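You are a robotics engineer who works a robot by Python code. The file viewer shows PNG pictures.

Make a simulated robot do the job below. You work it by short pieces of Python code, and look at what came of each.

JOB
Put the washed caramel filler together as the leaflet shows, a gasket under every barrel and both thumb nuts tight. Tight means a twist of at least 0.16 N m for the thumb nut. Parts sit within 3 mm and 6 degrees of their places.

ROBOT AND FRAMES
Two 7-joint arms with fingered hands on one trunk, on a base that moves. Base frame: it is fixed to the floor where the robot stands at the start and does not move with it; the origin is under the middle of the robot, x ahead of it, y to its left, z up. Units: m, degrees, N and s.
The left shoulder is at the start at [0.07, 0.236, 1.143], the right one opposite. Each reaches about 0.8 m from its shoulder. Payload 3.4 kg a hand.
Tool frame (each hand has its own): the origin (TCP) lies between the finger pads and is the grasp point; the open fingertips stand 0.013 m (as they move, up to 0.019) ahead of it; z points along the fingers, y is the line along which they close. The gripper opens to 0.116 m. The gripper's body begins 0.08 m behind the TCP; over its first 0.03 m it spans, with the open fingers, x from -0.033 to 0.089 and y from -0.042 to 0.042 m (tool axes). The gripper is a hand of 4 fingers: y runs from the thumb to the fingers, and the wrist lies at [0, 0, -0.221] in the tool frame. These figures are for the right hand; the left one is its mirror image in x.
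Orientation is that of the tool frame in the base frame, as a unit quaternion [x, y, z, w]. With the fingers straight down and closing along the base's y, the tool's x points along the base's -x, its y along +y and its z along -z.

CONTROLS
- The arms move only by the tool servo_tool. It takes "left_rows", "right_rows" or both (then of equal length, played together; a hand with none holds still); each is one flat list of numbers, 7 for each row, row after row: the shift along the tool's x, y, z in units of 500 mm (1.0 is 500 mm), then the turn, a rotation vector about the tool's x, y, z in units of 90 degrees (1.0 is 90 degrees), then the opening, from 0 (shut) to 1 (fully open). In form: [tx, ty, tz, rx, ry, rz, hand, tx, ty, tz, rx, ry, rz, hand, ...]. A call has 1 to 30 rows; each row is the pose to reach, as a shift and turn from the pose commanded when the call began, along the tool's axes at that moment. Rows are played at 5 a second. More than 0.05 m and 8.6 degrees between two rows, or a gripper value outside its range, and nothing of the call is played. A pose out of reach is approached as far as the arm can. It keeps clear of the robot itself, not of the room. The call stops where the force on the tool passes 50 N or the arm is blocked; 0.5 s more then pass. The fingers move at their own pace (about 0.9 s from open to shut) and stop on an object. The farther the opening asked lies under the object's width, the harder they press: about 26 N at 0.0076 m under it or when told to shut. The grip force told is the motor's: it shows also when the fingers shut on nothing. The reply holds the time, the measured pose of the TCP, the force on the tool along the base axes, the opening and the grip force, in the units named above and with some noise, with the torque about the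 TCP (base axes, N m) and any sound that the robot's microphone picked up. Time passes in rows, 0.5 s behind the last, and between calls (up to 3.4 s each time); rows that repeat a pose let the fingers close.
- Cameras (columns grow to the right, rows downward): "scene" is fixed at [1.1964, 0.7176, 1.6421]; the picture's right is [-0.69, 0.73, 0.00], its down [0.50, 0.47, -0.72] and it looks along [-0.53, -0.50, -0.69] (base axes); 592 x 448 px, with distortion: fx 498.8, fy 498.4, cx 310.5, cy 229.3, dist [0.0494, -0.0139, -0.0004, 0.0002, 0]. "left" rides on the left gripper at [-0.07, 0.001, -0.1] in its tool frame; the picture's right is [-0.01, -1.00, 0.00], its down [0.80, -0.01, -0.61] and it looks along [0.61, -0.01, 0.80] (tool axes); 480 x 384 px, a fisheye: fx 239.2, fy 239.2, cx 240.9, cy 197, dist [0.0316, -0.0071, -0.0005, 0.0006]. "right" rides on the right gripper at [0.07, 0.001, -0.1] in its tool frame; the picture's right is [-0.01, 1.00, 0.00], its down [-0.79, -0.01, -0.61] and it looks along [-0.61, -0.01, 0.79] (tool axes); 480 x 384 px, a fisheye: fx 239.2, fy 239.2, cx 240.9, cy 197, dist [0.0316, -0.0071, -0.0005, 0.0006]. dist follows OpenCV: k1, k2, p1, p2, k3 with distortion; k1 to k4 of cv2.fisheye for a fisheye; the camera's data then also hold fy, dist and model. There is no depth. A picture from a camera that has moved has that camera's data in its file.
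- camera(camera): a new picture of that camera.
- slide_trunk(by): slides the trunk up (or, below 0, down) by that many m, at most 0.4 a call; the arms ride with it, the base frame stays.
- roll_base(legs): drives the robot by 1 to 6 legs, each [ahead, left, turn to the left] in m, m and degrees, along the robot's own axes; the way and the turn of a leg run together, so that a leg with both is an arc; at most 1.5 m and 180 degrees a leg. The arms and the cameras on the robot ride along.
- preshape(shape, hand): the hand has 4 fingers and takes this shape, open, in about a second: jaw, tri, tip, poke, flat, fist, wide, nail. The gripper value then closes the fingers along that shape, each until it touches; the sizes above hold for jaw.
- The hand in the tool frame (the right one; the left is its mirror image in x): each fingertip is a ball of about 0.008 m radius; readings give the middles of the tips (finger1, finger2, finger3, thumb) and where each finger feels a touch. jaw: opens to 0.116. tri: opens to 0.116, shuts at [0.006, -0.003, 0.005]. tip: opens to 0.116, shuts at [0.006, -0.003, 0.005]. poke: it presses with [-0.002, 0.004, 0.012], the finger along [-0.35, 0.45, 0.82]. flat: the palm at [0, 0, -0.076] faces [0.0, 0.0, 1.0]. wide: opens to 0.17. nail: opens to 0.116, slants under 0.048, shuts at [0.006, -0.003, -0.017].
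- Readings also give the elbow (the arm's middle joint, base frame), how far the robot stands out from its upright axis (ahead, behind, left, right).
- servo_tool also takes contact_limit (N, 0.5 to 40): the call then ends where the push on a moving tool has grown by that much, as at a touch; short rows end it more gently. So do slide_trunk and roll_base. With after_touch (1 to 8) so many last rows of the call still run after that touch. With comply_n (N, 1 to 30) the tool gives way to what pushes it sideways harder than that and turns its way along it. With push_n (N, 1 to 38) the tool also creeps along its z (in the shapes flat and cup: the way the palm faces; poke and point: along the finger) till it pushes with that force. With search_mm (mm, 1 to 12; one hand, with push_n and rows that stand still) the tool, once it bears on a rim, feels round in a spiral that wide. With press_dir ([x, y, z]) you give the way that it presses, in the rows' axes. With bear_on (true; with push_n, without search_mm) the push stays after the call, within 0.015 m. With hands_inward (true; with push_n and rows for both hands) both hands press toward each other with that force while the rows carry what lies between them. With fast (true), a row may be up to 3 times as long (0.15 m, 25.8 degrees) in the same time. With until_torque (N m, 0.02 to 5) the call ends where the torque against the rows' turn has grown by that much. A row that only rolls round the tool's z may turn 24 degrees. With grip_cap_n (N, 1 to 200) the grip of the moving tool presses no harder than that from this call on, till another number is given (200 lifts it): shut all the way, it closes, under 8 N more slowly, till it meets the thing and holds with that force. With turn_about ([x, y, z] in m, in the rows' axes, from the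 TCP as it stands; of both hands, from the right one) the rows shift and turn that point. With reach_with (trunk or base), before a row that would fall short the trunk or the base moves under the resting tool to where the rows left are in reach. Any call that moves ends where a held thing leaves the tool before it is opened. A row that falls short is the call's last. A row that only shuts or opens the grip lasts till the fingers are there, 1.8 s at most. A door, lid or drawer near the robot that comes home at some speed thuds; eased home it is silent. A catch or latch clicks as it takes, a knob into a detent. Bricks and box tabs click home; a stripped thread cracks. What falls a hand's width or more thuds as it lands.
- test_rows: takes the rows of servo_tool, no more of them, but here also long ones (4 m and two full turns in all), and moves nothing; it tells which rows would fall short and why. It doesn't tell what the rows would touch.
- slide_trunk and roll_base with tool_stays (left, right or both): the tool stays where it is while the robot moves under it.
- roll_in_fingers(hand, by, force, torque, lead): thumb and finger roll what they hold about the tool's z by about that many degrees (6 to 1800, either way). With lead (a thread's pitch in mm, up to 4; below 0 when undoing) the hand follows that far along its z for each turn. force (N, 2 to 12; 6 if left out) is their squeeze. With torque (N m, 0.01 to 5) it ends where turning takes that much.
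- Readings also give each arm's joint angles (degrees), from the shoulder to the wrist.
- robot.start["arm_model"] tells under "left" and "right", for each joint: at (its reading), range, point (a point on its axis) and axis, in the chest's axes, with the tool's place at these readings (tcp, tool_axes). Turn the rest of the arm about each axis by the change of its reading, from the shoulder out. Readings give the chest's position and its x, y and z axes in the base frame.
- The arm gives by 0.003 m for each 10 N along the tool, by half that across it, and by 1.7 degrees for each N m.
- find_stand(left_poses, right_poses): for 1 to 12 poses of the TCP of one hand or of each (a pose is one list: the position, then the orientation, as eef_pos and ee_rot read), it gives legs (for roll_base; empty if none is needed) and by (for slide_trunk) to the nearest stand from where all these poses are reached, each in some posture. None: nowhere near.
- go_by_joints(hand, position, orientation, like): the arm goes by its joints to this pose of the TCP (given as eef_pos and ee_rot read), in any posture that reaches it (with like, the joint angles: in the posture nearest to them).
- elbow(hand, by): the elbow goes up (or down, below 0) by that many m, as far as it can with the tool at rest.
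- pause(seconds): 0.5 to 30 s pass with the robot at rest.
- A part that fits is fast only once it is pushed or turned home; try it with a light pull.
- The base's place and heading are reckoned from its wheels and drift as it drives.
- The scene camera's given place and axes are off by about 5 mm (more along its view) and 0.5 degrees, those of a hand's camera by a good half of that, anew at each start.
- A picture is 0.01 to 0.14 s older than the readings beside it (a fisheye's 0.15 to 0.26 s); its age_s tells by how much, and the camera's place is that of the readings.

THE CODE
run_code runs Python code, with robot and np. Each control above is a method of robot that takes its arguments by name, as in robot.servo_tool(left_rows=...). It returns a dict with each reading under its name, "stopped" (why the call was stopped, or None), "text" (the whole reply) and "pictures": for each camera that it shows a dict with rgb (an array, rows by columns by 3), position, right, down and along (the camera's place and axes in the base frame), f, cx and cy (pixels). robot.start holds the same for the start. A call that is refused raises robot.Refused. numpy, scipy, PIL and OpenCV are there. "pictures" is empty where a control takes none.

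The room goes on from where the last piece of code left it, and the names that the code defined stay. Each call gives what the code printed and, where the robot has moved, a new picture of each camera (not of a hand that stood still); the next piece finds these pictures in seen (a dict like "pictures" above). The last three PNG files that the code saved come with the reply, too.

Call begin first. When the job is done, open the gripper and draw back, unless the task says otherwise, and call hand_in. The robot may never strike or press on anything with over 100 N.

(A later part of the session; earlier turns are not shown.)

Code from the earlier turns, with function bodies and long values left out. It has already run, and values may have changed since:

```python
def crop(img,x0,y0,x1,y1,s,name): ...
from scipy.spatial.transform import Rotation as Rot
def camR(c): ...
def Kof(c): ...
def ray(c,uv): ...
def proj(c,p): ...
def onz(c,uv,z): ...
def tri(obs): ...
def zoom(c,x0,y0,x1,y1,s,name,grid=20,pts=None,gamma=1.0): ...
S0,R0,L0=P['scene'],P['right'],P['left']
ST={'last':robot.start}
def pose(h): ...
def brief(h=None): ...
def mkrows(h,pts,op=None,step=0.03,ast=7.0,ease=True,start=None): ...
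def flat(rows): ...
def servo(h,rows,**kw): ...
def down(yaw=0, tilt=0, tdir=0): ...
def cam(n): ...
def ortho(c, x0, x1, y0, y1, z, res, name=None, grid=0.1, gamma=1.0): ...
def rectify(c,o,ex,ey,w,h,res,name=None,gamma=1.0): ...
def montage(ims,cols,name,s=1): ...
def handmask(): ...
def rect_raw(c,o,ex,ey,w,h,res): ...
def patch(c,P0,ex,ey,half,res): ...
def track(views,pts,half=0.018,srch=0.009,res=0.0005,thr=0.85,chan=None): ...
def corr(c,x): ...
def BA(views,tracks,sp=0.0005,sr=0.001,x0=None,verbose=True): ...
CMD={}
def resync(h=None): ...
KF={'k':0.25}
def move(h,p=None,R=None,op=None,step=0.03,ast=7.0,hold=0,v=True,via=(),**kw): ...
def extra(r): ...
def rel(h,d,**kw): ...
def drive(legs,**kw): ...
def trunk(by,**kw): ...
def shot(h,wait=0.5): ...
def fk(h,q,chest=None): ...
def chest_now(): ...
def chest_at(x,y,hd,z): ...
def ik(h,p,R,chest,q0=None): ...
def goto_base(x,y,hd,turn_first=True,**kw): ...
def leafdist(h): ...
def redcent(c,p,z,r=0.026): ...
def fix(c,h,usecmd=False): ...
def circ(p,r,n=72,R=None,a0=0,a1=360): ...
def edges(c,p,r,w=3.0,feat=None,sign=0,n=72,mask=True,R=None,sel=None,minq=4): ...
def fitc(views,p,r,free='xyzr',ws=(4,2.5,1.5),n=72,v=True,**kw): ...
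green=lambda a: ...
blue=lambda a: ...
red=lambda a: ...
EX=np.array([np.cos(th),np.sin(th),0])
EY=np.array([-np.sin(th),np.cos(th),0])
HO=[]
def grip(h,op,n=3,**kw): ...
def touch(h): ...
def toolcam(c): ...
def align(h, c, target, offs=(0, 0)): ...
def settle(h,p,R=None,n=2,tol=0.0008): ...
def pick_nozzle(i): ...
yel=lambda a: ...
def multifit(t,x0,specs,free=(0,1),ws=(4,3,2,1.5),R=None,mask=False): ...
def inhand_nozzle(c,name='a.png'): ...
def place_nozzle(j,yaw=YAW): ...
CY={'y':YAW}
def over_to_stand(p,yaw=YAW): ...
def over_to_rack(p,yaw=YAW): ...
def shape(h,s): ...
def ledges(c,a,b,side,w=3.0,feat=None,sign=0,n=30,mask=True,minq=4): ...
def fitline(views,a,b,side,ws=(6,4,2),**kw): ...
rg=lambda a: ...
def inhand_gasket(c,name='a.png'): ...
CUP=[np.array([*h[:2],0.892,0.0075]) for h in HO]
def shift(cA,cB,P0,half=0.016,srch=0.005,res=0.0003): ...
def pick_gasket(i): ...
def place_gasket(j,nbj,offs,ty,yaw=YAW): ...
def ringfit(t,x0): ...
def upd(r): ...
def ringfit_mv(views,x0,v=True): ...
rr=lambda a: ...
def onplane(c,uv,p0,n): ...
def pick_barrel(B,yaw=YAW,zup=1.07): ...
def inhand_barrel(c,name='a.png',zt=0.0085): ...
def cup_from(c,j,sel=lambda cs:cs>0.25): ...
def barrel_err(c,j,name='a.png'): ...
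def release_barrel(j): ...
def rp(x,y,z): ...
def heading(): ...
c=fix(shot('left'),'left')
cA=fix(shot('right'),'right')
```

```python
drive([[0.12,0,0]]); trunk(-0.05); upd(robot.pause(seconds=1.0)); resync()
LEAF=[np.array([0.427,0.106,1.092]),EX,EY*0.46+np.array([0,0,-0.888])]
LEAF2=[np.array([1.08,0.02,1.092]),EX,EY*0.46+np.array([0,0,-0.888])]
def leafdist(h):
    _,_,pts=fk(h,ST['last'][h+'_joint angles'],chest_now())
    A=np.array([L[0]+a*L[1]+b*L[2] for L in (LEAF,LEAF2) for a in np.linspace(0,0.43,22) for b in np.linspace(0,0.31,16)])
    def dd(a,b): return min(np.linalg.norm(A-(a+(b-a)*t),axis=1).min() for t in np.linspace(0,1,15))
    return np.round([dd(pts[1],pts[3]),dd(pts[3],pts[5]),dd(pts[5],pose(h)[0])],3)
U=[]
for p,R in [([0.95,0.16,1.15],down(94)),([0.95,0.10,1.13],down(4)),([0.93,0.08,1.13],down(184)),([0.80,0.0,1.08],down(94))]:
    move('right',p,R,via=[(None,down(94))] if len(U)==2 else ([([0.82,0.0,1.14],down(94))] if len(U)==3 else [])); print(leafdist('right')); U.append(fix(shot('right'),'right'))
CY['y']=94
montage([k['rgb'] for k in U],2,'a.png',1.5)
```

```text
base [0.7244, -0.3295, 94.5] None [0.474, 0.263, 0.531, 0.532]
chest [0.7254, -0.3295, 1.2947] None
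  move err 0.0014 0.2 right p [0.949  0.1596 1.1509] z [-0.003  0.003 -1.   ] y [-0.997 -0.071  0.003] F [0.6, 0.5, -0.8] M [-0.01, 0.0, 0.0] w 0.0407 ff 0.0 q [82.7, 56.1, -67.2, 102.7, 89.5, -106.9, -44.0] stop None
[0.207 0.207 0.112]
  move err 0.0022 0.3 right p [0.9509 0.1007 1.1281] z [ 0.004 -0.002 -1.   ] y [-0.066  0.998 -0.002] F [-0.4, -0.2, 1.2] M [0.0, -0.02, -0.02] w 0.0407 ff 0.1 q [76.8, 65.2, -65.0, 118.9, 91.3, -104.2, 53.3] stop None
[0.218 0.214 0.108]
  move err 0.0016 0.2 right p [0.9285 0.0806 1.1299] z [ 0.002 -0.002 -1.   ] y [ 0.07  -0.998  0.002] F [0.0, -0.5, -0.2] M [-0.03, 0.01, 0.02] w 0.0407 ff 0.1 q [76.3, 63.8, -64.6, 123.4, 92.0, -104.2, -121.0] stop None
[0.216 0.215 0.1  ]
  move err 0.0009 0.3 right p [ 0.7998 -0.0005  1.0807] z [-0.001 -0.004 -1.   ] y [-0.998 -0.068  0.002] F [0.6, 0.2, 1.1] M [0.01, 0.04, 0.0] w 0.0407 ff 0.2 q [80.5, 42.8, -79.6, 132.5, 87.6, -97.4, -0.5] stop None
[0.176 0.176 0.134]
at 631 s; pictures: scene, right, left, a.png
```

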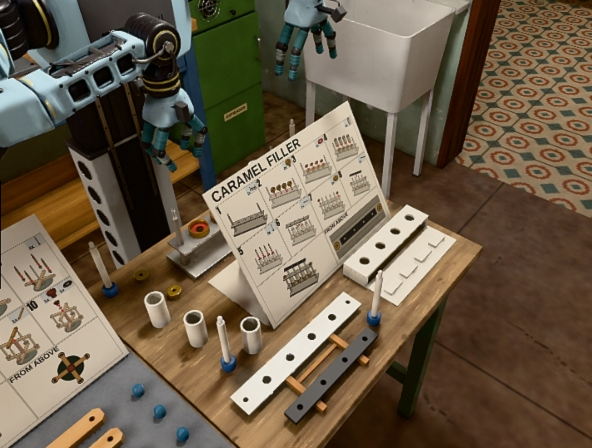

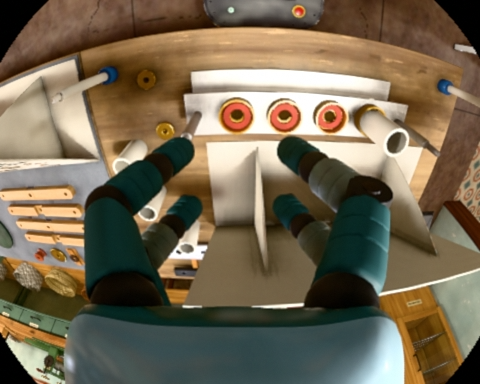

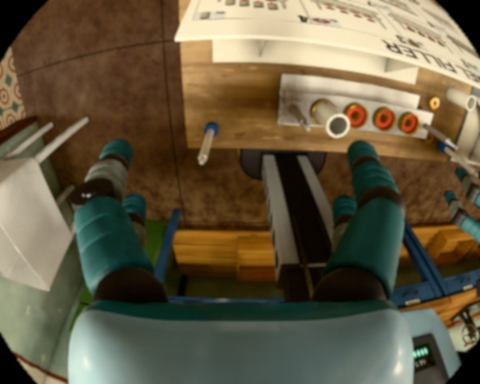

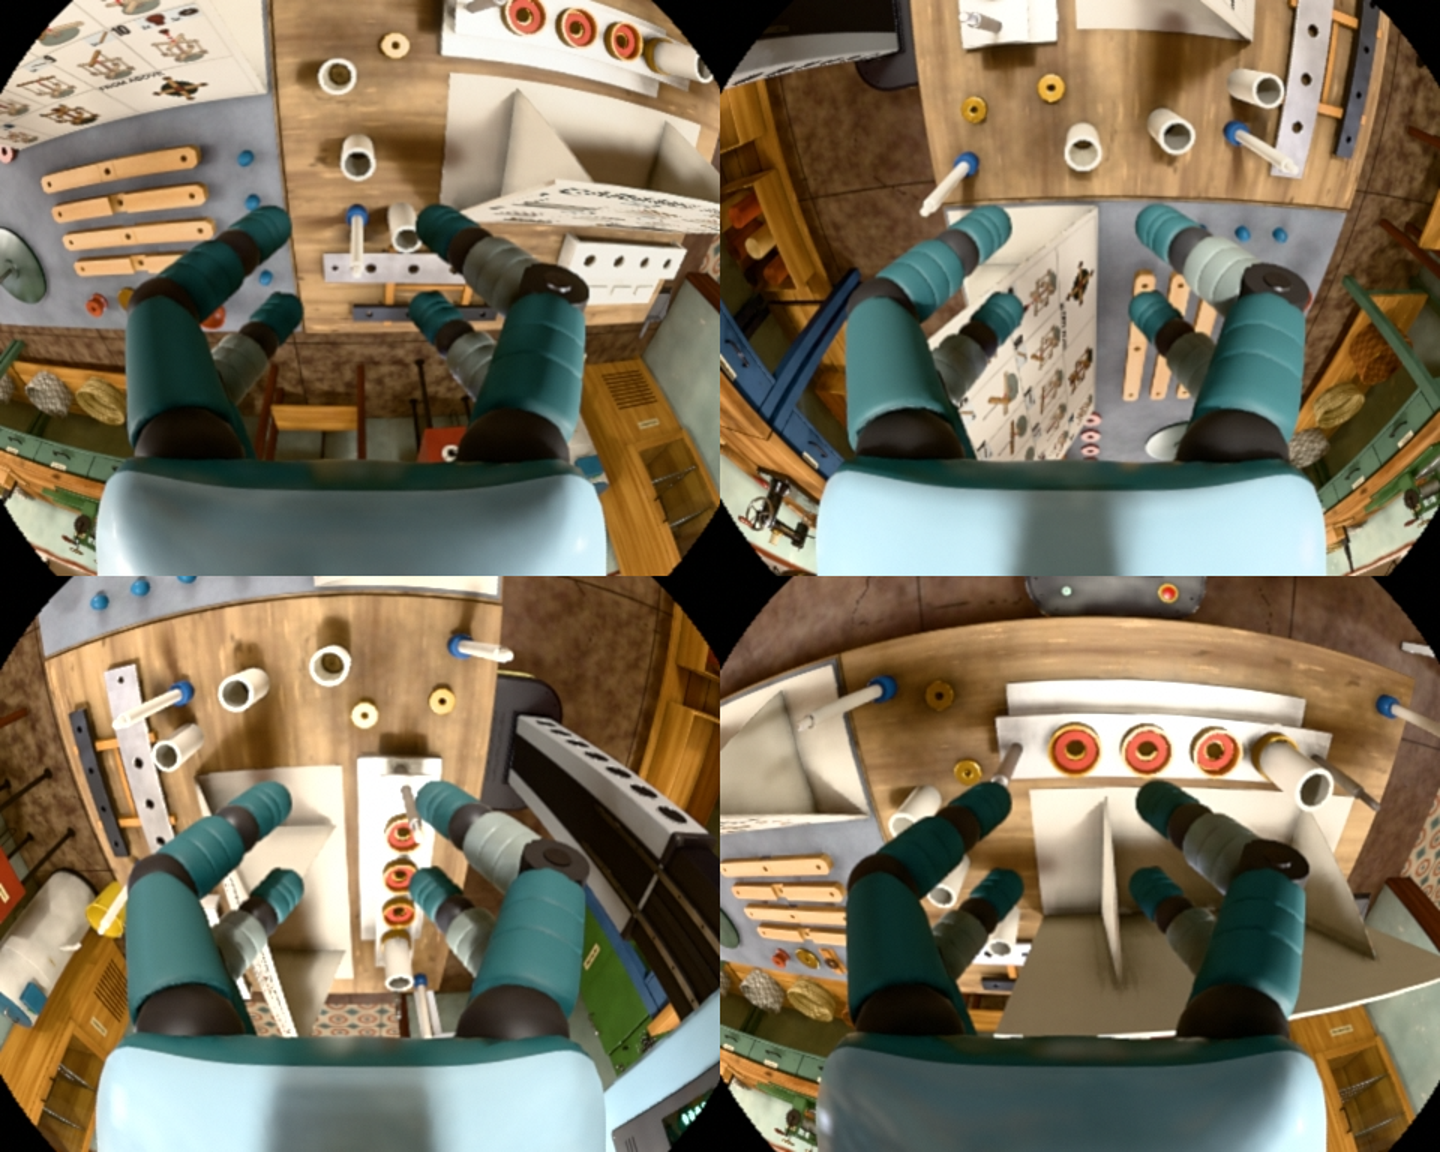

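```python
move('left',rp(0.30,0.36,1.19),down(heading()))
BAR=[]
for uv in [(225,50.5),(238,108),(270,156)]:
    p=onz(U[0],uv,0.888); BAR.append(fitc(U[:3],p,0.0138,free='xyz',feat=blue,sign=1,mask=False,ws=(3,2,1.5)))
for j in (1,2,3):
    x=fitc([U[3]],CUP[j][:3]+[0.009,0,0],0.0218,free='xy',mask=False,feat=blue,sign=1,ws=(6,4,2),v=False); print(x,x-CUP[j])
print('P1 tip',tri([(U[1],(138,141)),(U[2],(338,53.5)),(U[3],(57,98))]))
print('P2 tip',tri([(U[0],(237.5,182.5)),(U[1],(382.5,113)),(U[2],(78.5,99))]))
print('nut1',tri([(U[1],(169.5,73)),(U[2],(294.5,83)),(U[3],(145.5,79.5))]))
print('nut2',tri([(U[0],(263.5,30)),(U[1],(221,58.5)),(U[2],(243.5,92.5)),(U[3],(164.5,130.5))]))
print('leaf top far',tri([(U[0],(293,142.5)),(U[3],(184,305))]))
montage([zoom(U[0],160,0,400,200,3,None),zoom(U[1],120,0,400,220,3,None),zoom(U[2],60,20,360,220,3,None),zoom(U[3],0,40,260,310,2.4,None)],2,'a.png')
```

```text
move err 0.0029 0.3 left p [ 0.3402 -0.0604  1.1916] z [-0.002  0.004 -1.   ] y [-0.997 -0.076  0.001] F [0.8, 0.4, -0.3] M [-0.01, 0.01, -0.04] w 0.1159 ff 0.1 q [105.1, 98.2, -78.4, 132.5, -73.2, 110.6, -53.1] stop None
fit [0.9705 0.1069 0.8869 0.0138] n 218 med px 0.30
fit [0.9452 0.1966 0.886  0.0138] n 219 med px 0.23
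fit [0.8823 0.2828 0.8859 0.0138] n 208 med px 0.20
[0.6803 0.011  0.892  0.0218] [0.0102 0.0034 0.     0.0143]
[0.7406 0.0164 0.892  0.0218] [0.0107 0.0044 0.     0.0143]
[0.801  0.0238 0.892  0.0218] [0.0112 0.0071 0.     0.0143]
P1 tip (array([ 1.0003, -0.0265,  0.9618]), [[-0.5, -1.7], [-1.5, -0.6], [-2.1, -0.3]])
P2 tip (array([0.9405, 0.2823, 0.9642]), [[0.4, -0.6], [-0.3, -0.0], [-1.1, -0.1]])
nut1 (array([ 0.9369, -0.0138,  0.833 ]), [[-0.3, -0.0], [-0.5, 0.0], [-0.2, -0.2]])
nut2 (array([0.9127, 0.07  , 0.8327]), [[-0.2, -0.6], [-0.5, -0.2], [-1.1, -0.0], [-0.1, -0.0]])
leaf top far (array([0.872 , 0.1906, 1.0429]), [[17.8, 12.0], [-14.6, -10.3]])
at 634 s; pictures: scene, left, a.png
```

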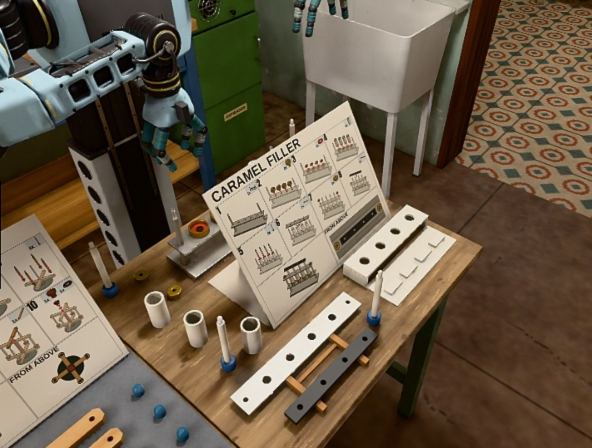

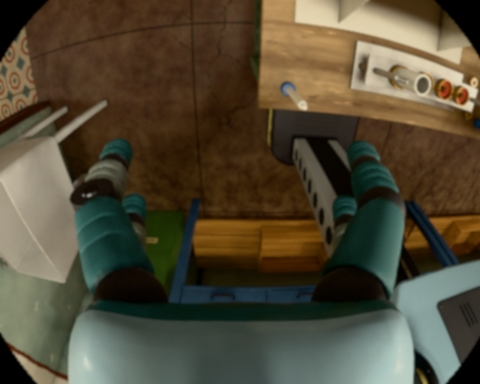

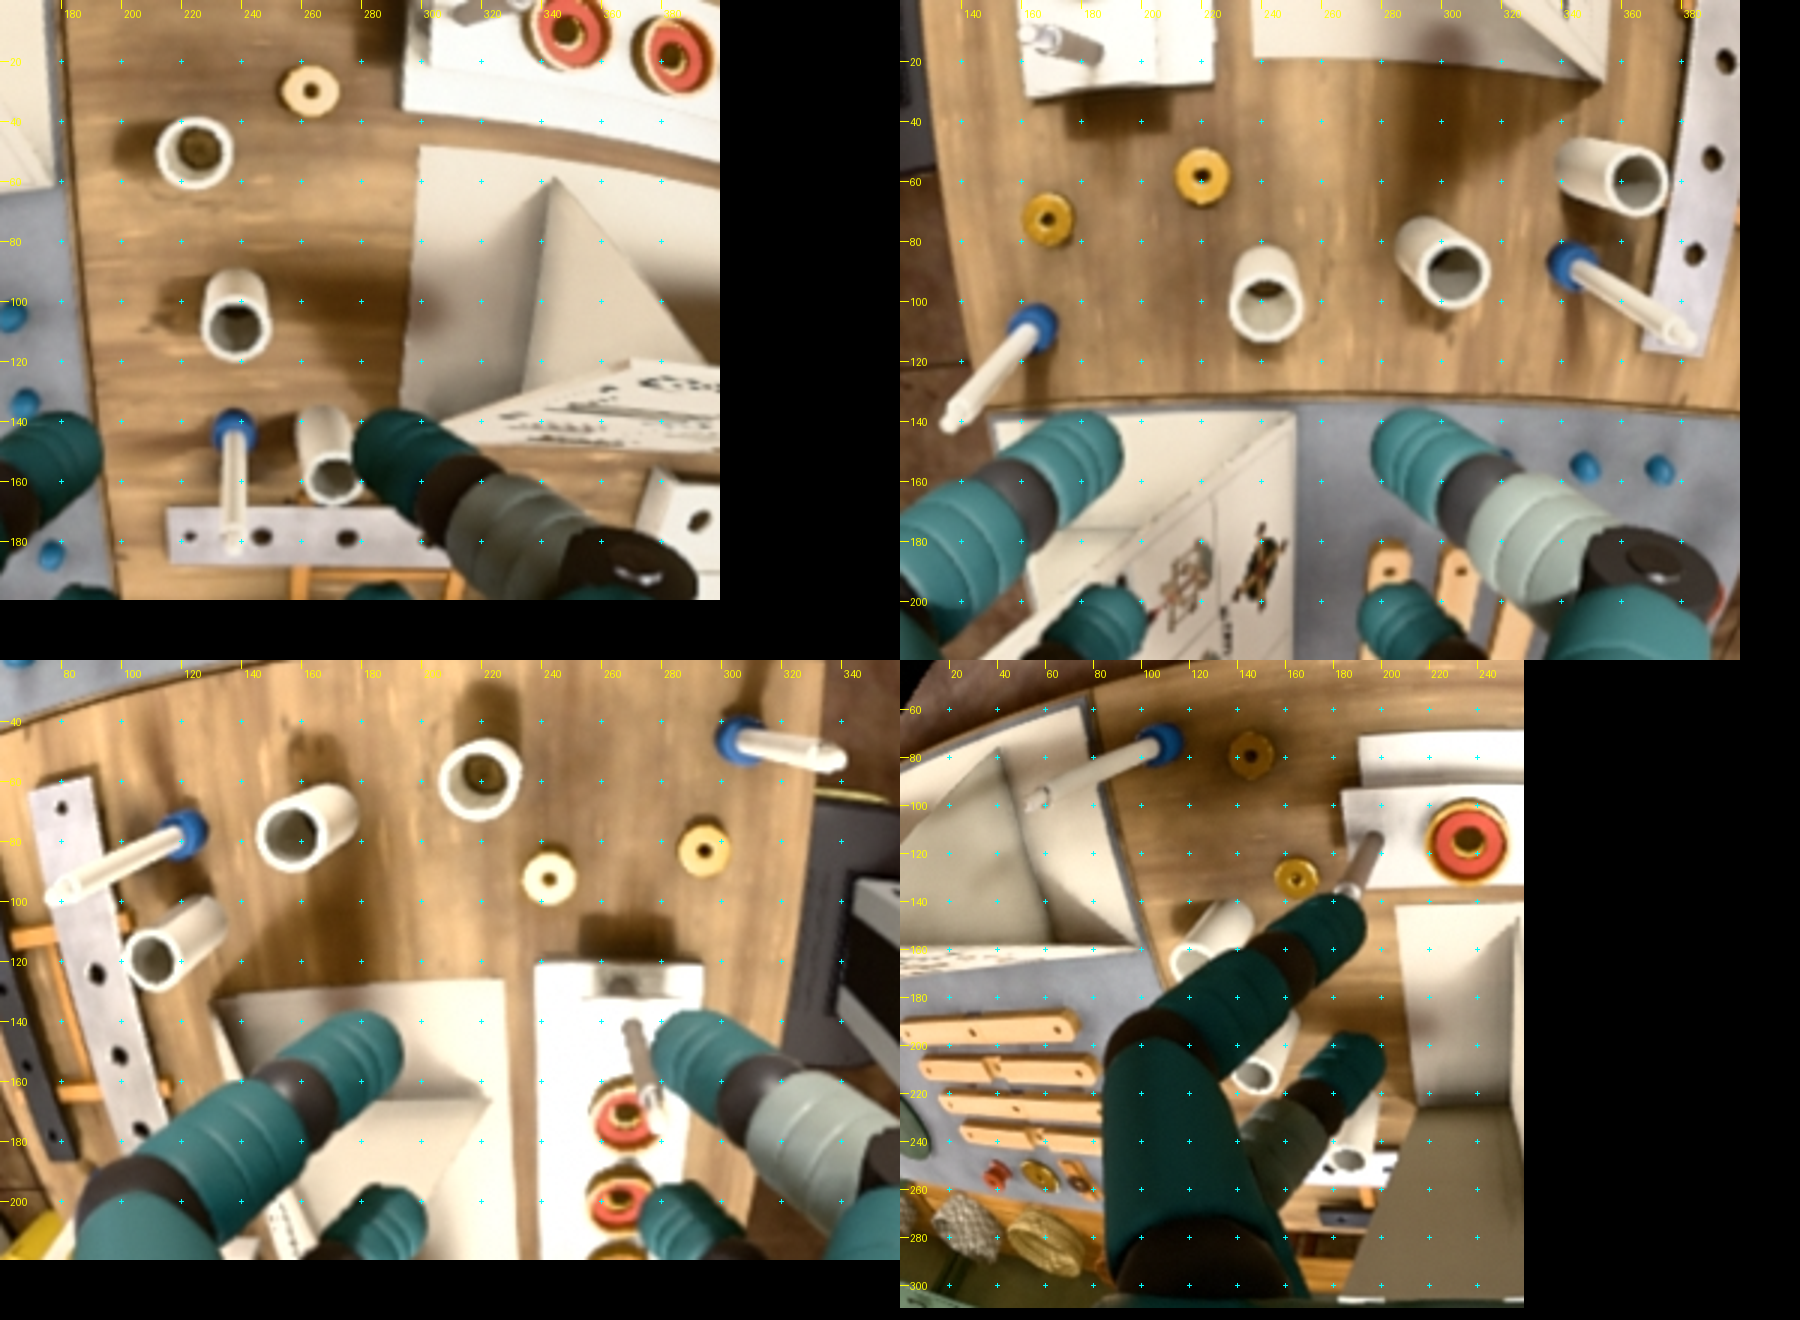

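```python
lt,_=tri([(U[0],(370,119.5)),(U[3],(184,305))]); print('leaf top far',lt,_)
lb,_=tri([(U[1],(354,27)),(U[2],(130,133))]); print('leaf bottom far',lb,_)
print('nb bottom',tri([(U[1],(251,137)),(U[3],(99,160))]))
th=np.radians(4.9); EX=np.array([np.cos(th),np.sin(th),0]); EY=np.array([-np.sin(th),np.cos(th),0]); YAW=4.9
def setstand(center,ang):
    global EX,EY,YAW,CUP,HO,STUD,LEAF,LEAF2,SC
    YAW=ang; th=np.radians(ang); EX=np.array([np.cos(th),np.sin(th),0]); EY=np.array([-np.sin(th),np.cos(th),0]); SC=np.array([center[0],center[1],0])
    CUP=[np.r_[SC+EX*(j-1.5)*0.06+[0,0,0.892],0.0075] for j in range(4)]
    STUD=[SC+EX*s*0.14+[0,0,0.985] for s in (-1,1)]
    dn=EY*0.46+np.array([0,0,-0.888])
    LEAF=[SC-EX*0.275+EY*0.117+[0,0,1.092],EX,dn]; LEAF2=[SC+EX*0.36+EY*(-0.02)+[0,0,1.092],EX,dn]
setstand([0.7105,0.0135],4.9); print(LEAF[0]+0.43*EX, LEAF[0]+0.43*EX+0.305*LEAF[2], LEAF2[0]+0.305*LEAF2[2])
move('right',[BAR[0][0],BAR[0][1],1.06],down(95),via=[([0.85,0.01,1.1],None)])
c=pick_barrel(BAR[0],95); top,bot=inhand_barrel(c,zt=0.0075)
```

```text
leaf top far [0.842  0.134  1.0824] [[0.7, 0.6], [-0.5, -0.6]]
leaf bottom far [0.83   0.2836 0.8206] [[-0.7, -0.2], [-0.6, 0.1]]
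nb bottom (array([1.0518, 0.1289, 0.8273]), [[-0.0, 0.1], [0.1, 0.0]])
[0.8549 0.1433 1.092 ] [0.843  0.2831 0.8212] [1.0589 0.1641 0.8212]
  move err 0.0015 0.3 right p [0.9703 0.1056 1.0593] z [ 0.002 -0.004 -1.   ] y [-0.996 -0.086 -0.001] F [1.1, 0.4, -0.5] M [0.0, 0.0, -0.01] w 0.0407 ff 0.2 q [75.9, 69.7, -77.1, 117.6, 85.6, -92.0, -43.2] stop None
[0.2   0.106 0.092]
fit [0.9709 0.1068 0.8869 0.0136] n 72 med px 0.44
  move err 0.0013 0.2 right p [0.9707 0.1078 0.8791] z [ 0.003 -0.003 -1.   ] y [-0.996 -0.089 -0.003] F [0.1, -0.7, -0.5] M [0.0, 0.0, 0.02] w 0.0407 ff 0.0 q [61.2, 61.6, -90.5, 104.4, 69.2, -68.9, -43.7] stop None
[0.178 0.061 0.093]
fit [-0.0051  0.0001  0.0134  0.0136] n 47 med px 0.28
right p [0.9711 0.1076 0.8787] z [ 0.003 -0.003 -1.   ] y [-0.996 -0.086 -0.003] F [-0.5, 0.3, -0.3] M [-0.03, 0.01, 0.03] w 0.011 ff 4.6 q [61.1, 61.6, -90.5, 104.4, 69.2, -68.8, -43.7] stop None
{'right_touch': [[0.0138, 0.0115, 0.0043], [-0.0141, 0.0118, 0.0041], [-0.0143, -0.0091, 0.0042], [0.0132, -0.0077, 0.0044]]}
{'right_touch': [[0.0141, 0.0107, 0.0035], [-0.0146, 0.0115, 0.0053], [-0.0141, -0.0088, 0.0039], [0.0139, -0.0074, 0.0051]]} [0.05, -0.11, -0.73]
in hand top [0.0012 0.0005 0.0075] [46, 38] 0.34 bottom [ 0.0009  0.0014 -0.0605] [28] 0.1 touch y 0.0015
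at 648 s; pictures: scene, right, a.png
```

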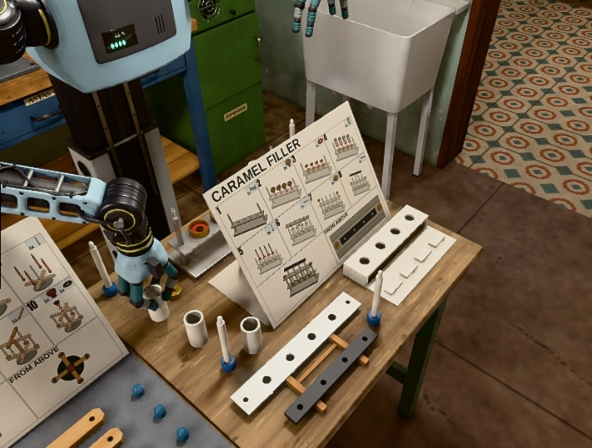

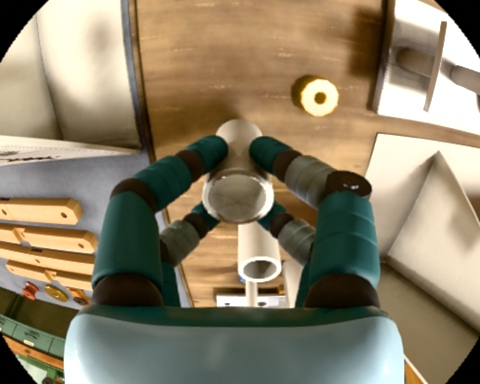

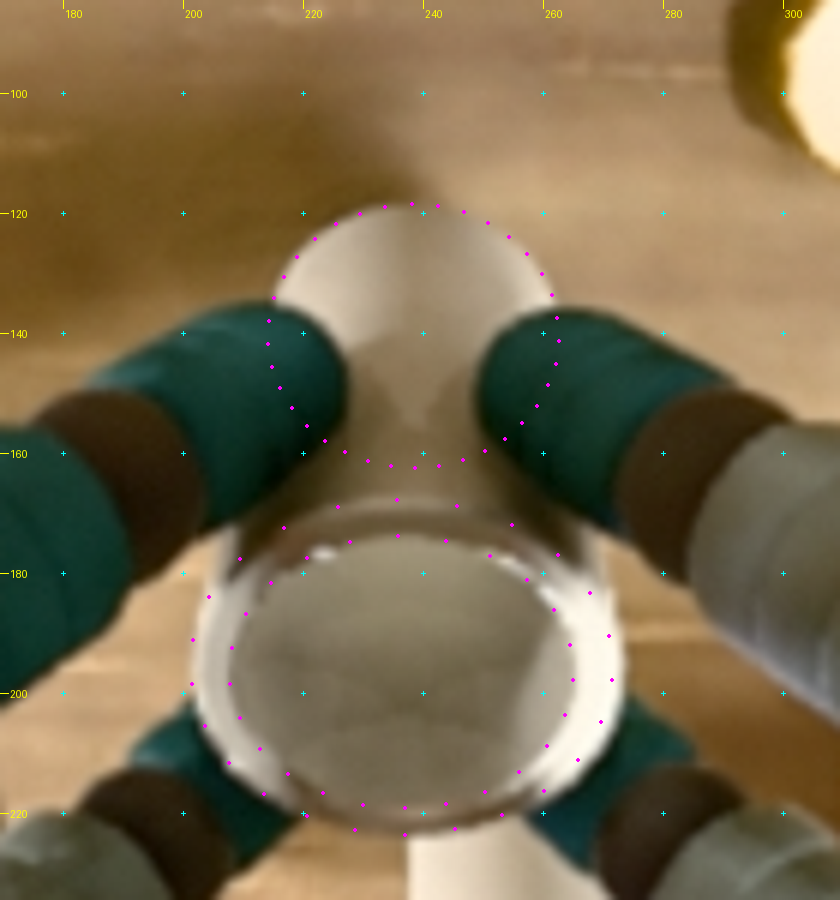

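```python
def setstand(center,ang):
    global EX,EY,YAW,CUP,HO,STUD,LEAF,LEAF2,SC
    YAW=ang; th=np.radians(ang); EX=np.array([np.cos(th),np.sin(th),0]); EY=np.array([-np.sin(th),np.cos(th),0]); SC=np.array([center[0],center[1],0])
    CUP=[np.r_[SC+EX*(j-1.5)*0.06+[0,0,0.892],0.0075] for j in range(4)]
    STUD=[SC+EX*s*0.14+[0,0,0.985] for s in (-1,1)]
    dn=EY*0.49+np.array([0,0,-0.872])
    LEAF=[SC-EX*0.285+EY*0.11+[0,0,1.087],EX,dn]; LEAF2=[SC+EX*0.35+EY*(-0.062)+[0,0,1.09],EX,dn]
setstand([0.7105,0.0135],4.9); print(leafdist('right'),ST['last']['right_elbow'],LEAF2[0])
print('nb top by scene',onplane(S0,(34.5,214),np.array([1.052,0.129,0.827]),EX))
rel('right',[0,0,0.17],step=0.025); print(leafdist('right'))
r=upd(robot.slide_trunk(by=0.06,tool_stays='right')); resync(); brief('right'); print(r['chest position'],leafdist('right'))
s=cam('scene'); montage([zoom(k,0,190,150,448,3,None,grid=0) for k in (S0,s)],2,'a.png')
```

```text
[0.162 0.087 0.086] [1.1758, -0.0958, 1.2293] [ 1.0645 -0.0184  1.09  ]
nb top by scene [ 1.0641 -0.0121  1.1055]
  move err 0.0016 0.2 right p [0.9721 0.1063 1.0688] z [ 0.003  0.003 -1.   ] y [-0.996 -0.089 -0.003] F [0.1, -0.5, -0.4] M [-0.01, -0.02, 0.0] w 0.0099 ff 5.0 q [81.0, 70.2, -80.3, 118.1, 87.7, -92.4, -42.9] stop None
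[0.213 0.194 0.13 ]
right p [0.9719 0.1073 1.0687] z [ 0.003  0.003 -1.   ] y [-0.996 -0.089 -0.003] F [-0.2, -0.5, -0.7] M [0.02, 0.01, -0.03] w 0.0083 ff 4.3 q [73.5, 69.3, -83.2, 116.5, 80.7, -84.8, -43.2] stop None
[0.7257, -0.3294, 1.3536] [0.252 0.217 0.13 ]
at 652 s; pictures: scene, right, left, a.png
```

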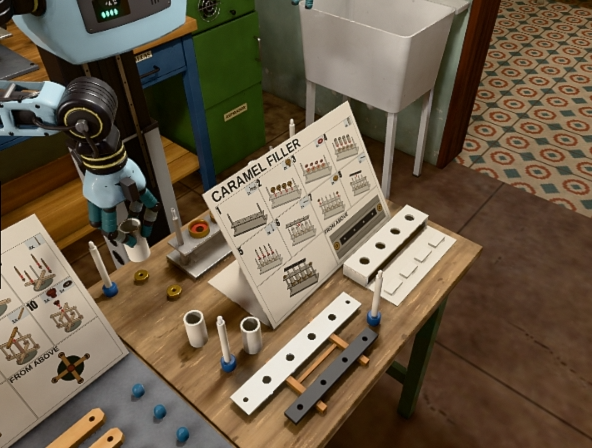

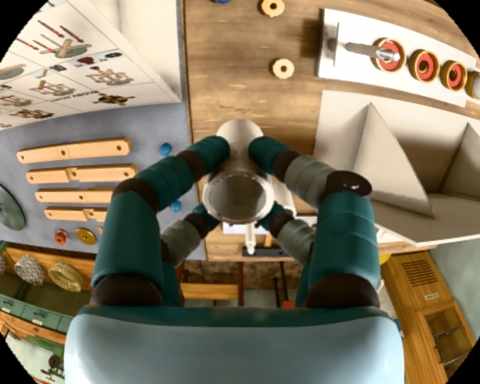

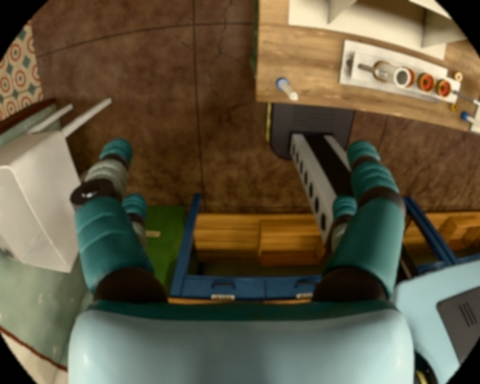

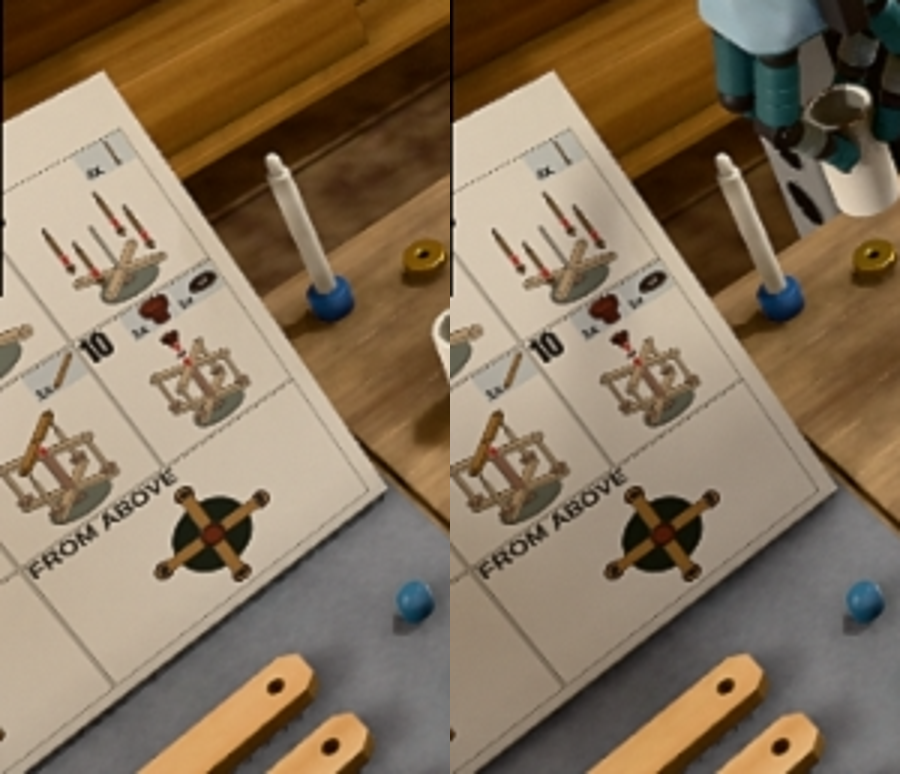

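```python
LEAF2[0][2]=1.10
def place_barrel(j,yaw):
    p=CMD['right'][0]; y0=CY['y']
    move('right',[CUP[j][0],CUP[j][1],1.065],down(yaw),via=[([0.93,0.03,1.075],down((y0+yaw)/2))],step=0.03); CY['y']=yaw; print(leafdist('right'))
    move('right',[CUP[j][0],CUP[j][1],0.975],step=0.02,v=False); print(leafdist('right'))
    for it in range(3):
        c=fix(shot('right'),'right'); err=barrel_err(c,j,'b.png'); assert np.linalg.norm(err)<0.006
        KF['k']=0
        if np.linalg.norm(err)<0.001: break
        rel('right',[-err[0],-err[1],0],v=False,hold=1)
    p=CMD['right'][0].copy(); p[:2]-=err*0.7
    r=move('right',[p[0],p[1],0.949],step=0.003,contact_limit=3,hold=1); KF['k']=0.3
    assert pose('right')[0][2]<0.9605
    return release_barrel(j)
c=place_barrel(1,YAW+180)
```

```text
move err 0.0015 0.4 right p [0.6801 0.0095 1.065 ] z [-0.006 -0.    -1.   ] y [ 0.082 -0.997 -0.   ] F [0.6, -0.1, -0.5] M [-0.02, -0.01, 0.0] w 0.0086 ff 4.9 q [75.8, 16.9, -89.6, 110.6, 76.0, -90.9, -86.7] stop None
[0.209 0.209 0.112]
[0.174 0.158 0.111]
in hand top [0.0013 0.0013 0.0085] [72, 61] 0.45 bottom [ 0.0002  0.0015 -0.0595] [29] 0.09 touch y 0.0013
cup [0.6807 0.0098 0.8886] [22] 0.24 err mm [-1.3242 -0.3804]
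in hand top [0.0013 0.0013 0.0085] [72, 58] 0.47 bottom [ 0.0004  0.0017 -0.0595] [30] 0.08 touch y 0.0015
cup [0.6815 0.01   0.8886] [21] 0.26 err mm [-0.4852  0.035 ]
  !! stopped in row 10 (right hand): the force on the tool changed by as much as was asked; the commanded pose now lies on the row's line, as far along as the tool got []
  move err 0.0081 0.2 right p [0.6804 0.0106 0.9569] z [-0.006 -0.    -1.   ] y [ 0.082 -0.997 -0.   ] F [0.1, -1.3, 0.8] M [0.01, 0.02, 0.02] w 0.0092 ff 6.2 q [66.3, 15.5, -98.9, 101.3, 64.2, -79.9, -90.4] stop stopped in row 10 (right hand): the force on the tool changed by as much as was asked; the commanded pose now lies on the row's line, as far along as the tool got
right p [0.6817 0.0113 0.9558] z [-0.006 -0.    -1.   ] y [ 0.082 -0.997 -0.   ] F [-1.0, -0.6, 3.8] M [0.01, -0.03, 0.0] w 0.01 ff 6.7 q [66.2, 15.6, -98.9, 101.2, 64.1, -79.8, -90.5] stop None
touch after opening {}
top [0.68   0.0097 0.965 ] [72] 0.64 cup (array([0.6802, 0.0105, 0.8886]), [25], 0.21)
at 671 s; pictures: scene, right, b.png, a.png
```

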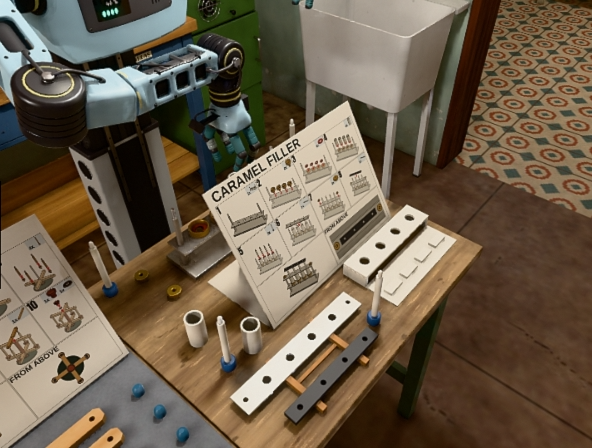

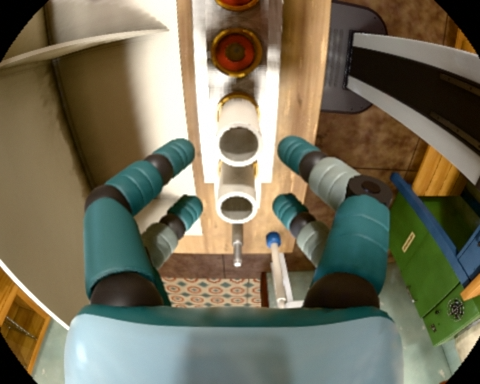

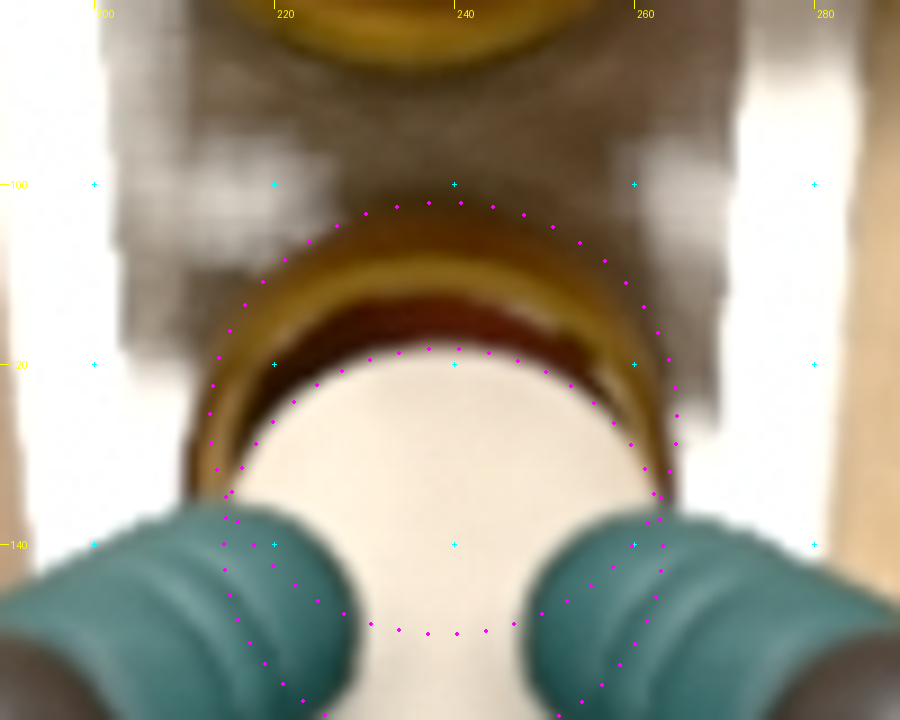

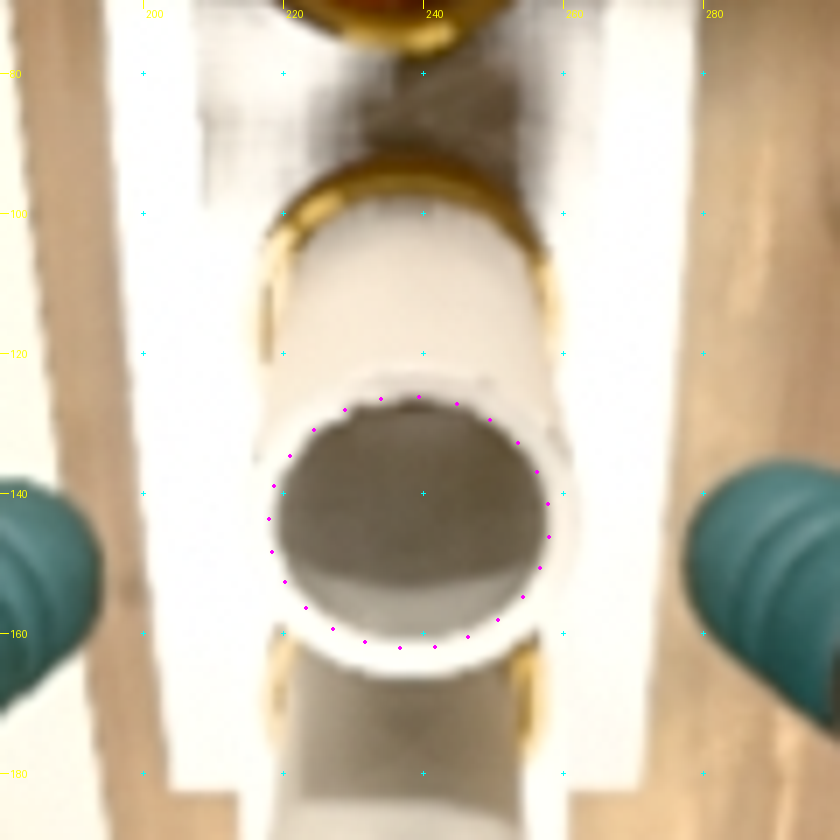

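```python
def clear_elbow(h,need):
    for _ in range(3):
        d=leafdist(h)
        if min(d[:2])>=need: break
        upd(robot.elbow(hand=h,by=0.04)); d2=leafdist(h); print('elbow',d,d2)
        if min(d2[:2])<min(d[:2])+0.003: break
def pick_barrel(B,yaw):
    move('right',[B[0],B[1],1.02],down(yaw),step=0.02,v=False); clear_elbow('right',0.2)
    move('right',[B[0],B[1],0.945],down(yaw),step=0.02,v=False,contact_limit=5); clear_elbow('right',0.16); print(leafdist('right')); assert min(leafdist('right')[:2])>0.135
    c=fix(shot('right'),'right'); x=fitc([c],B[:3],0.014,free='xy',feat=blue,sign=1,mask=False); assert np.linalg.norm(x[:2]-B[:2])<0.004
    t=align('right',c,x)
    r=move('right',[t[0],t[1],0.88],step=0.008,contact_limit=3,hold=1); assert not r['stopped']; print(leafdist('right'))
    r=grip('right',0.0,n=5,grip_cap_n=6); brief('right')
    rel('right',[0,0,0.02],step=0.005,v=False)
    c=fix(shot('right'),'right'); print(touch('right'),ST['last']['right_mean force']); assert all(ST['last']['right_touch']); return c
p=CMD['right'][0]
move('right',[0.945,0.17,1.07],down(100),via=[([p[0],p[1],1.06],None),([0.93,0.03,1.08],down(140))]); CY['y']=100
c=pick_barrel(BAR[1],100); top,bot=inhand_barrel(c)
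rel('right',[0,0,0.17],step=0.025,v=False)
c=place_barrel(2,YAW+180)
```

```text
move err 0.0024 0.4 right p [0.9447 0.1719 1.0715] z [ 0.002 -0.004 -1.   ] y [-0.984 -0.179 -0.001] F [0.6, 0.0, -0.8] M [0.02, 0.01, 0.03] w 0.0406 ff 0.0 q [75.2, 55.7, -81.7, 99.7, 81.2, -87.5, -52.2] stop None
elbow [0.194 0.183 0.105] [0.233 0.194 0.105]
elbow [0.233 0.194 0.105] [0.268 0.194 0.105]
elbow [0.231 0.141 0.106] [0.269 0.14  0.105]
[0.269 0.14  0.105]
fit [0.9455 0.1958 0.886  0.014 ] n 74 med px 0.14
  move err 0.0014 0.2 right p [0.9467 0.1963 0.8806] z [-0.     0.003 -1.   ] y [-0.985 -0.173 -0.   ] F [0.2, -0.6, -0.4] M [-0.01, 0.0, 0.03] w 0.0406 ff 0.0 q [79.3, 35.2, -123.8, 70.5, 94.9, -49.3, -59.1] stop None
[0.197 0.117 0.106]
right p [0.9466 0.1962 0.8804] z [-0.     0.003 -1.   ] y [-0.985 -0.173 -0.   ] F [0.5, -0.2, -0.1] M [0.01, 0.03, 0.02] w 0.0108 ff 6.0 q [79.3, 35.2, -123.8, 70.5, 94.9, -49.2, -59.0] stop None
{'right_touch': [[0.0148, 0.0103, 0.0037], [-0.0144, 0.01, 0.0048], [-0.0138, -0.0106, 0.0037], [0.0142, -0.0091, 0.0036]]} [0.51, -0.01, -0.37]
in hand top [ 0.0007 -0.0001  0.0085] [56, 54] 0.51 bottom [-0.0001  0.0002 -0.0595] [30] 0.1 touch y 0.0001
  move err 0.0021 0.0 right p [0.7395 0.0142 1.0644] z [ 0.  0. -1.] y [ 0.086 -0.996  0.   ] F [0.2, -0.4, -0.1] M [0.04, 0.01, 0.02] w 0.0104 ff 6.1 q [99.2, 25.3, -111.2, 119.5, 88.8, -70.9, -87.7] stop None
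[0.285 0.23  0.112]
[0.249 0.157 0.11 ]
in hand top [0.001  0.0001 0.0085] [72, 62] 0.5 bottom [ 0.0002 -0.     -0.0595] [29] 0.12 touch y 0.0000
cup [0.7416 0.0162 0.8886] [21] 0.4 err mm [-2.4787  1.7799]
in hand top [0.001  0.0001 0.0085] [72, 59] 0.47 bottom [ 0.0003 -0.0002 -0.0595] [27] 0.1 touch y -0.0001
cup [0.7424 0.015  0.8886] [21] 0.4 err mm [-1.0242  0.4429]
in hand top [ 0.0011 -0.0001  0.0085] [72, 60] 0.52 bottom [ 0.0001  0.0001 -0.0595] [28] 0.11 touch y -0.0001
cup [0.7442 0.0155 0.8886] [19] 0.47 err mm [-1.0976 -0.6875]
  !! stopped in row 7 (right hand): the force on the tool changed by as much as was asked; the commanded pose now lies on the row's line, as far along as the tool got []
  move err 0.0160 0.0 right p [0.7457 0.0152 0.965 ] z [ 0.  0. -1.] y [ 0.086 -0.996  0.   ] F [0.5, -0.7, 0.4] M [0.01, 0.01, 0.02] w 0.0109 ff 5.5 q [88.6, 21.6, -120.2, 112.0, 76.0, -62.2, -86.2] stop stopped in row 7 (right hand): the force on the tool changed by as much as was asked; the commanded pose now lies on the row's line, as far along as the tool got
Traceback (most recent call last):
  File "code72", line 21, in <module>
    c=place_barrel(2,YAW+180)
  File "code71", line 14, in place_barrel
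    assert pose('right')[0][2]<0.9605
           ^^^^^^^^^^^^^^^^^^^^^^^^^^
AssertionError
at 708 s; pictures: scene, right, a.png, b.png
```

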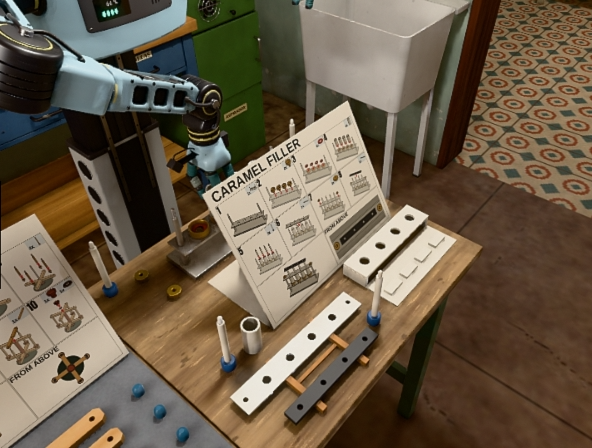

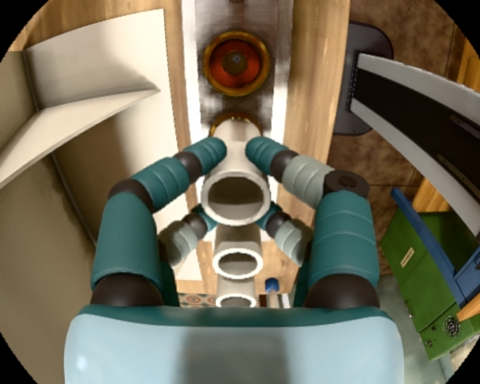

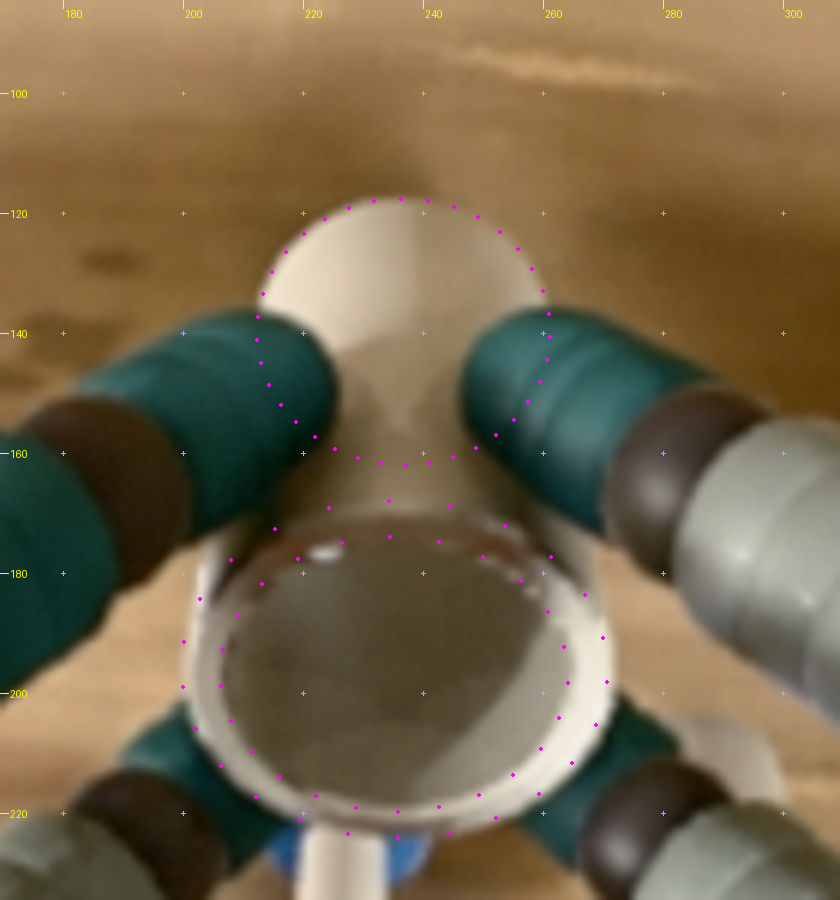

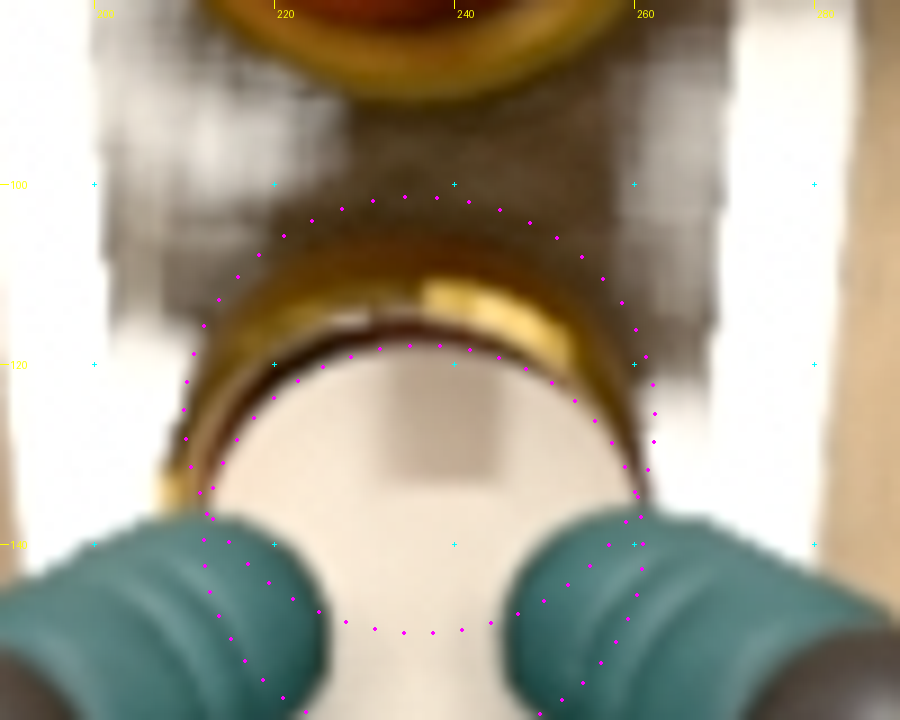

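```python
rel('right',[0,0,0.011],step=0.004,v=False)
move('right',[CUP[2][0]+0.0005,CUP[2][1],0.976],step=0.004,hold=1)
c=fix(shot('right'),'right'); top,bot=inhand_barrel(c,None)
F=c['tR']*Rot.from_quat([0,1,0,0]); b=c['tp']+F.apply(bot); print('barrel',b)
x4=fitc([c],CUP[3][:3],0.0075,free='xy',feat=red,sign=1,mask=False,ws=(3,2,1.5),minq=1.5)
x4r=fitc([c],[*CUP[3][:2],0.904],0.0218,free='xy',mask=False,feat=blue,sign=1,ws=(3,2,1.5),minq=1.5)
xi,n,e=multifit(c,[*CUP[2][:2],0.904],[(0,0.0194,lambda cs:cs>0.3,green,1)],ws=(2.5,2,1.5)); print('inner rim',xi,n,e, 'from nb',x4[:3]-0.06*EX,x4r[:3]-0.06*EX)
zoom(c,180,10,300,150,7,'a.png',pts=np.vstack([proj(c,circ(xi,0.0194,48)),proj(c,circ(b,0.018,48)),proj(c,circ(x4[:3],0.0075,12)),proj(c,circ(x4r[:3],0.0218,36))]),gamma=0.6)
```

```text
move err 0.0010 0.1 right p [0.7409 0.016  0.975 ] z [-0.002 -0.    -1.   ] y [ 0.086 -0.996 -0.   ] F [0.2, -0.9, -0.2] M [-0.02, 0.04, 0.0] w 0.0107 ff 6.2 q [89.4, 21.5, -119.1, 112.5, 77.2, -63.2, -86.2] stop None
in hand top [0.001  0.     0.0085] [72, 58] 0.4 bottom [ 0.0005 -0.0003 -0.0595] [26] 0.08 touch y -0.0004
barrel [0.7403 0.0155 0.9159]
fit [0.8004 0.0198 0.892  0.0075] n 43 med px 0.23
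fit [0.8001 0.0206 0.904  0.0218] n 52 med px 0.47
inner rim [0.7401 0.017  0.904 ] [22] 0.14 from nb [0.7406 0.0147 0.892 ] [0.7403 0.0155 0.904 ]
at 711 s; pictures: scene, right, a.png
```

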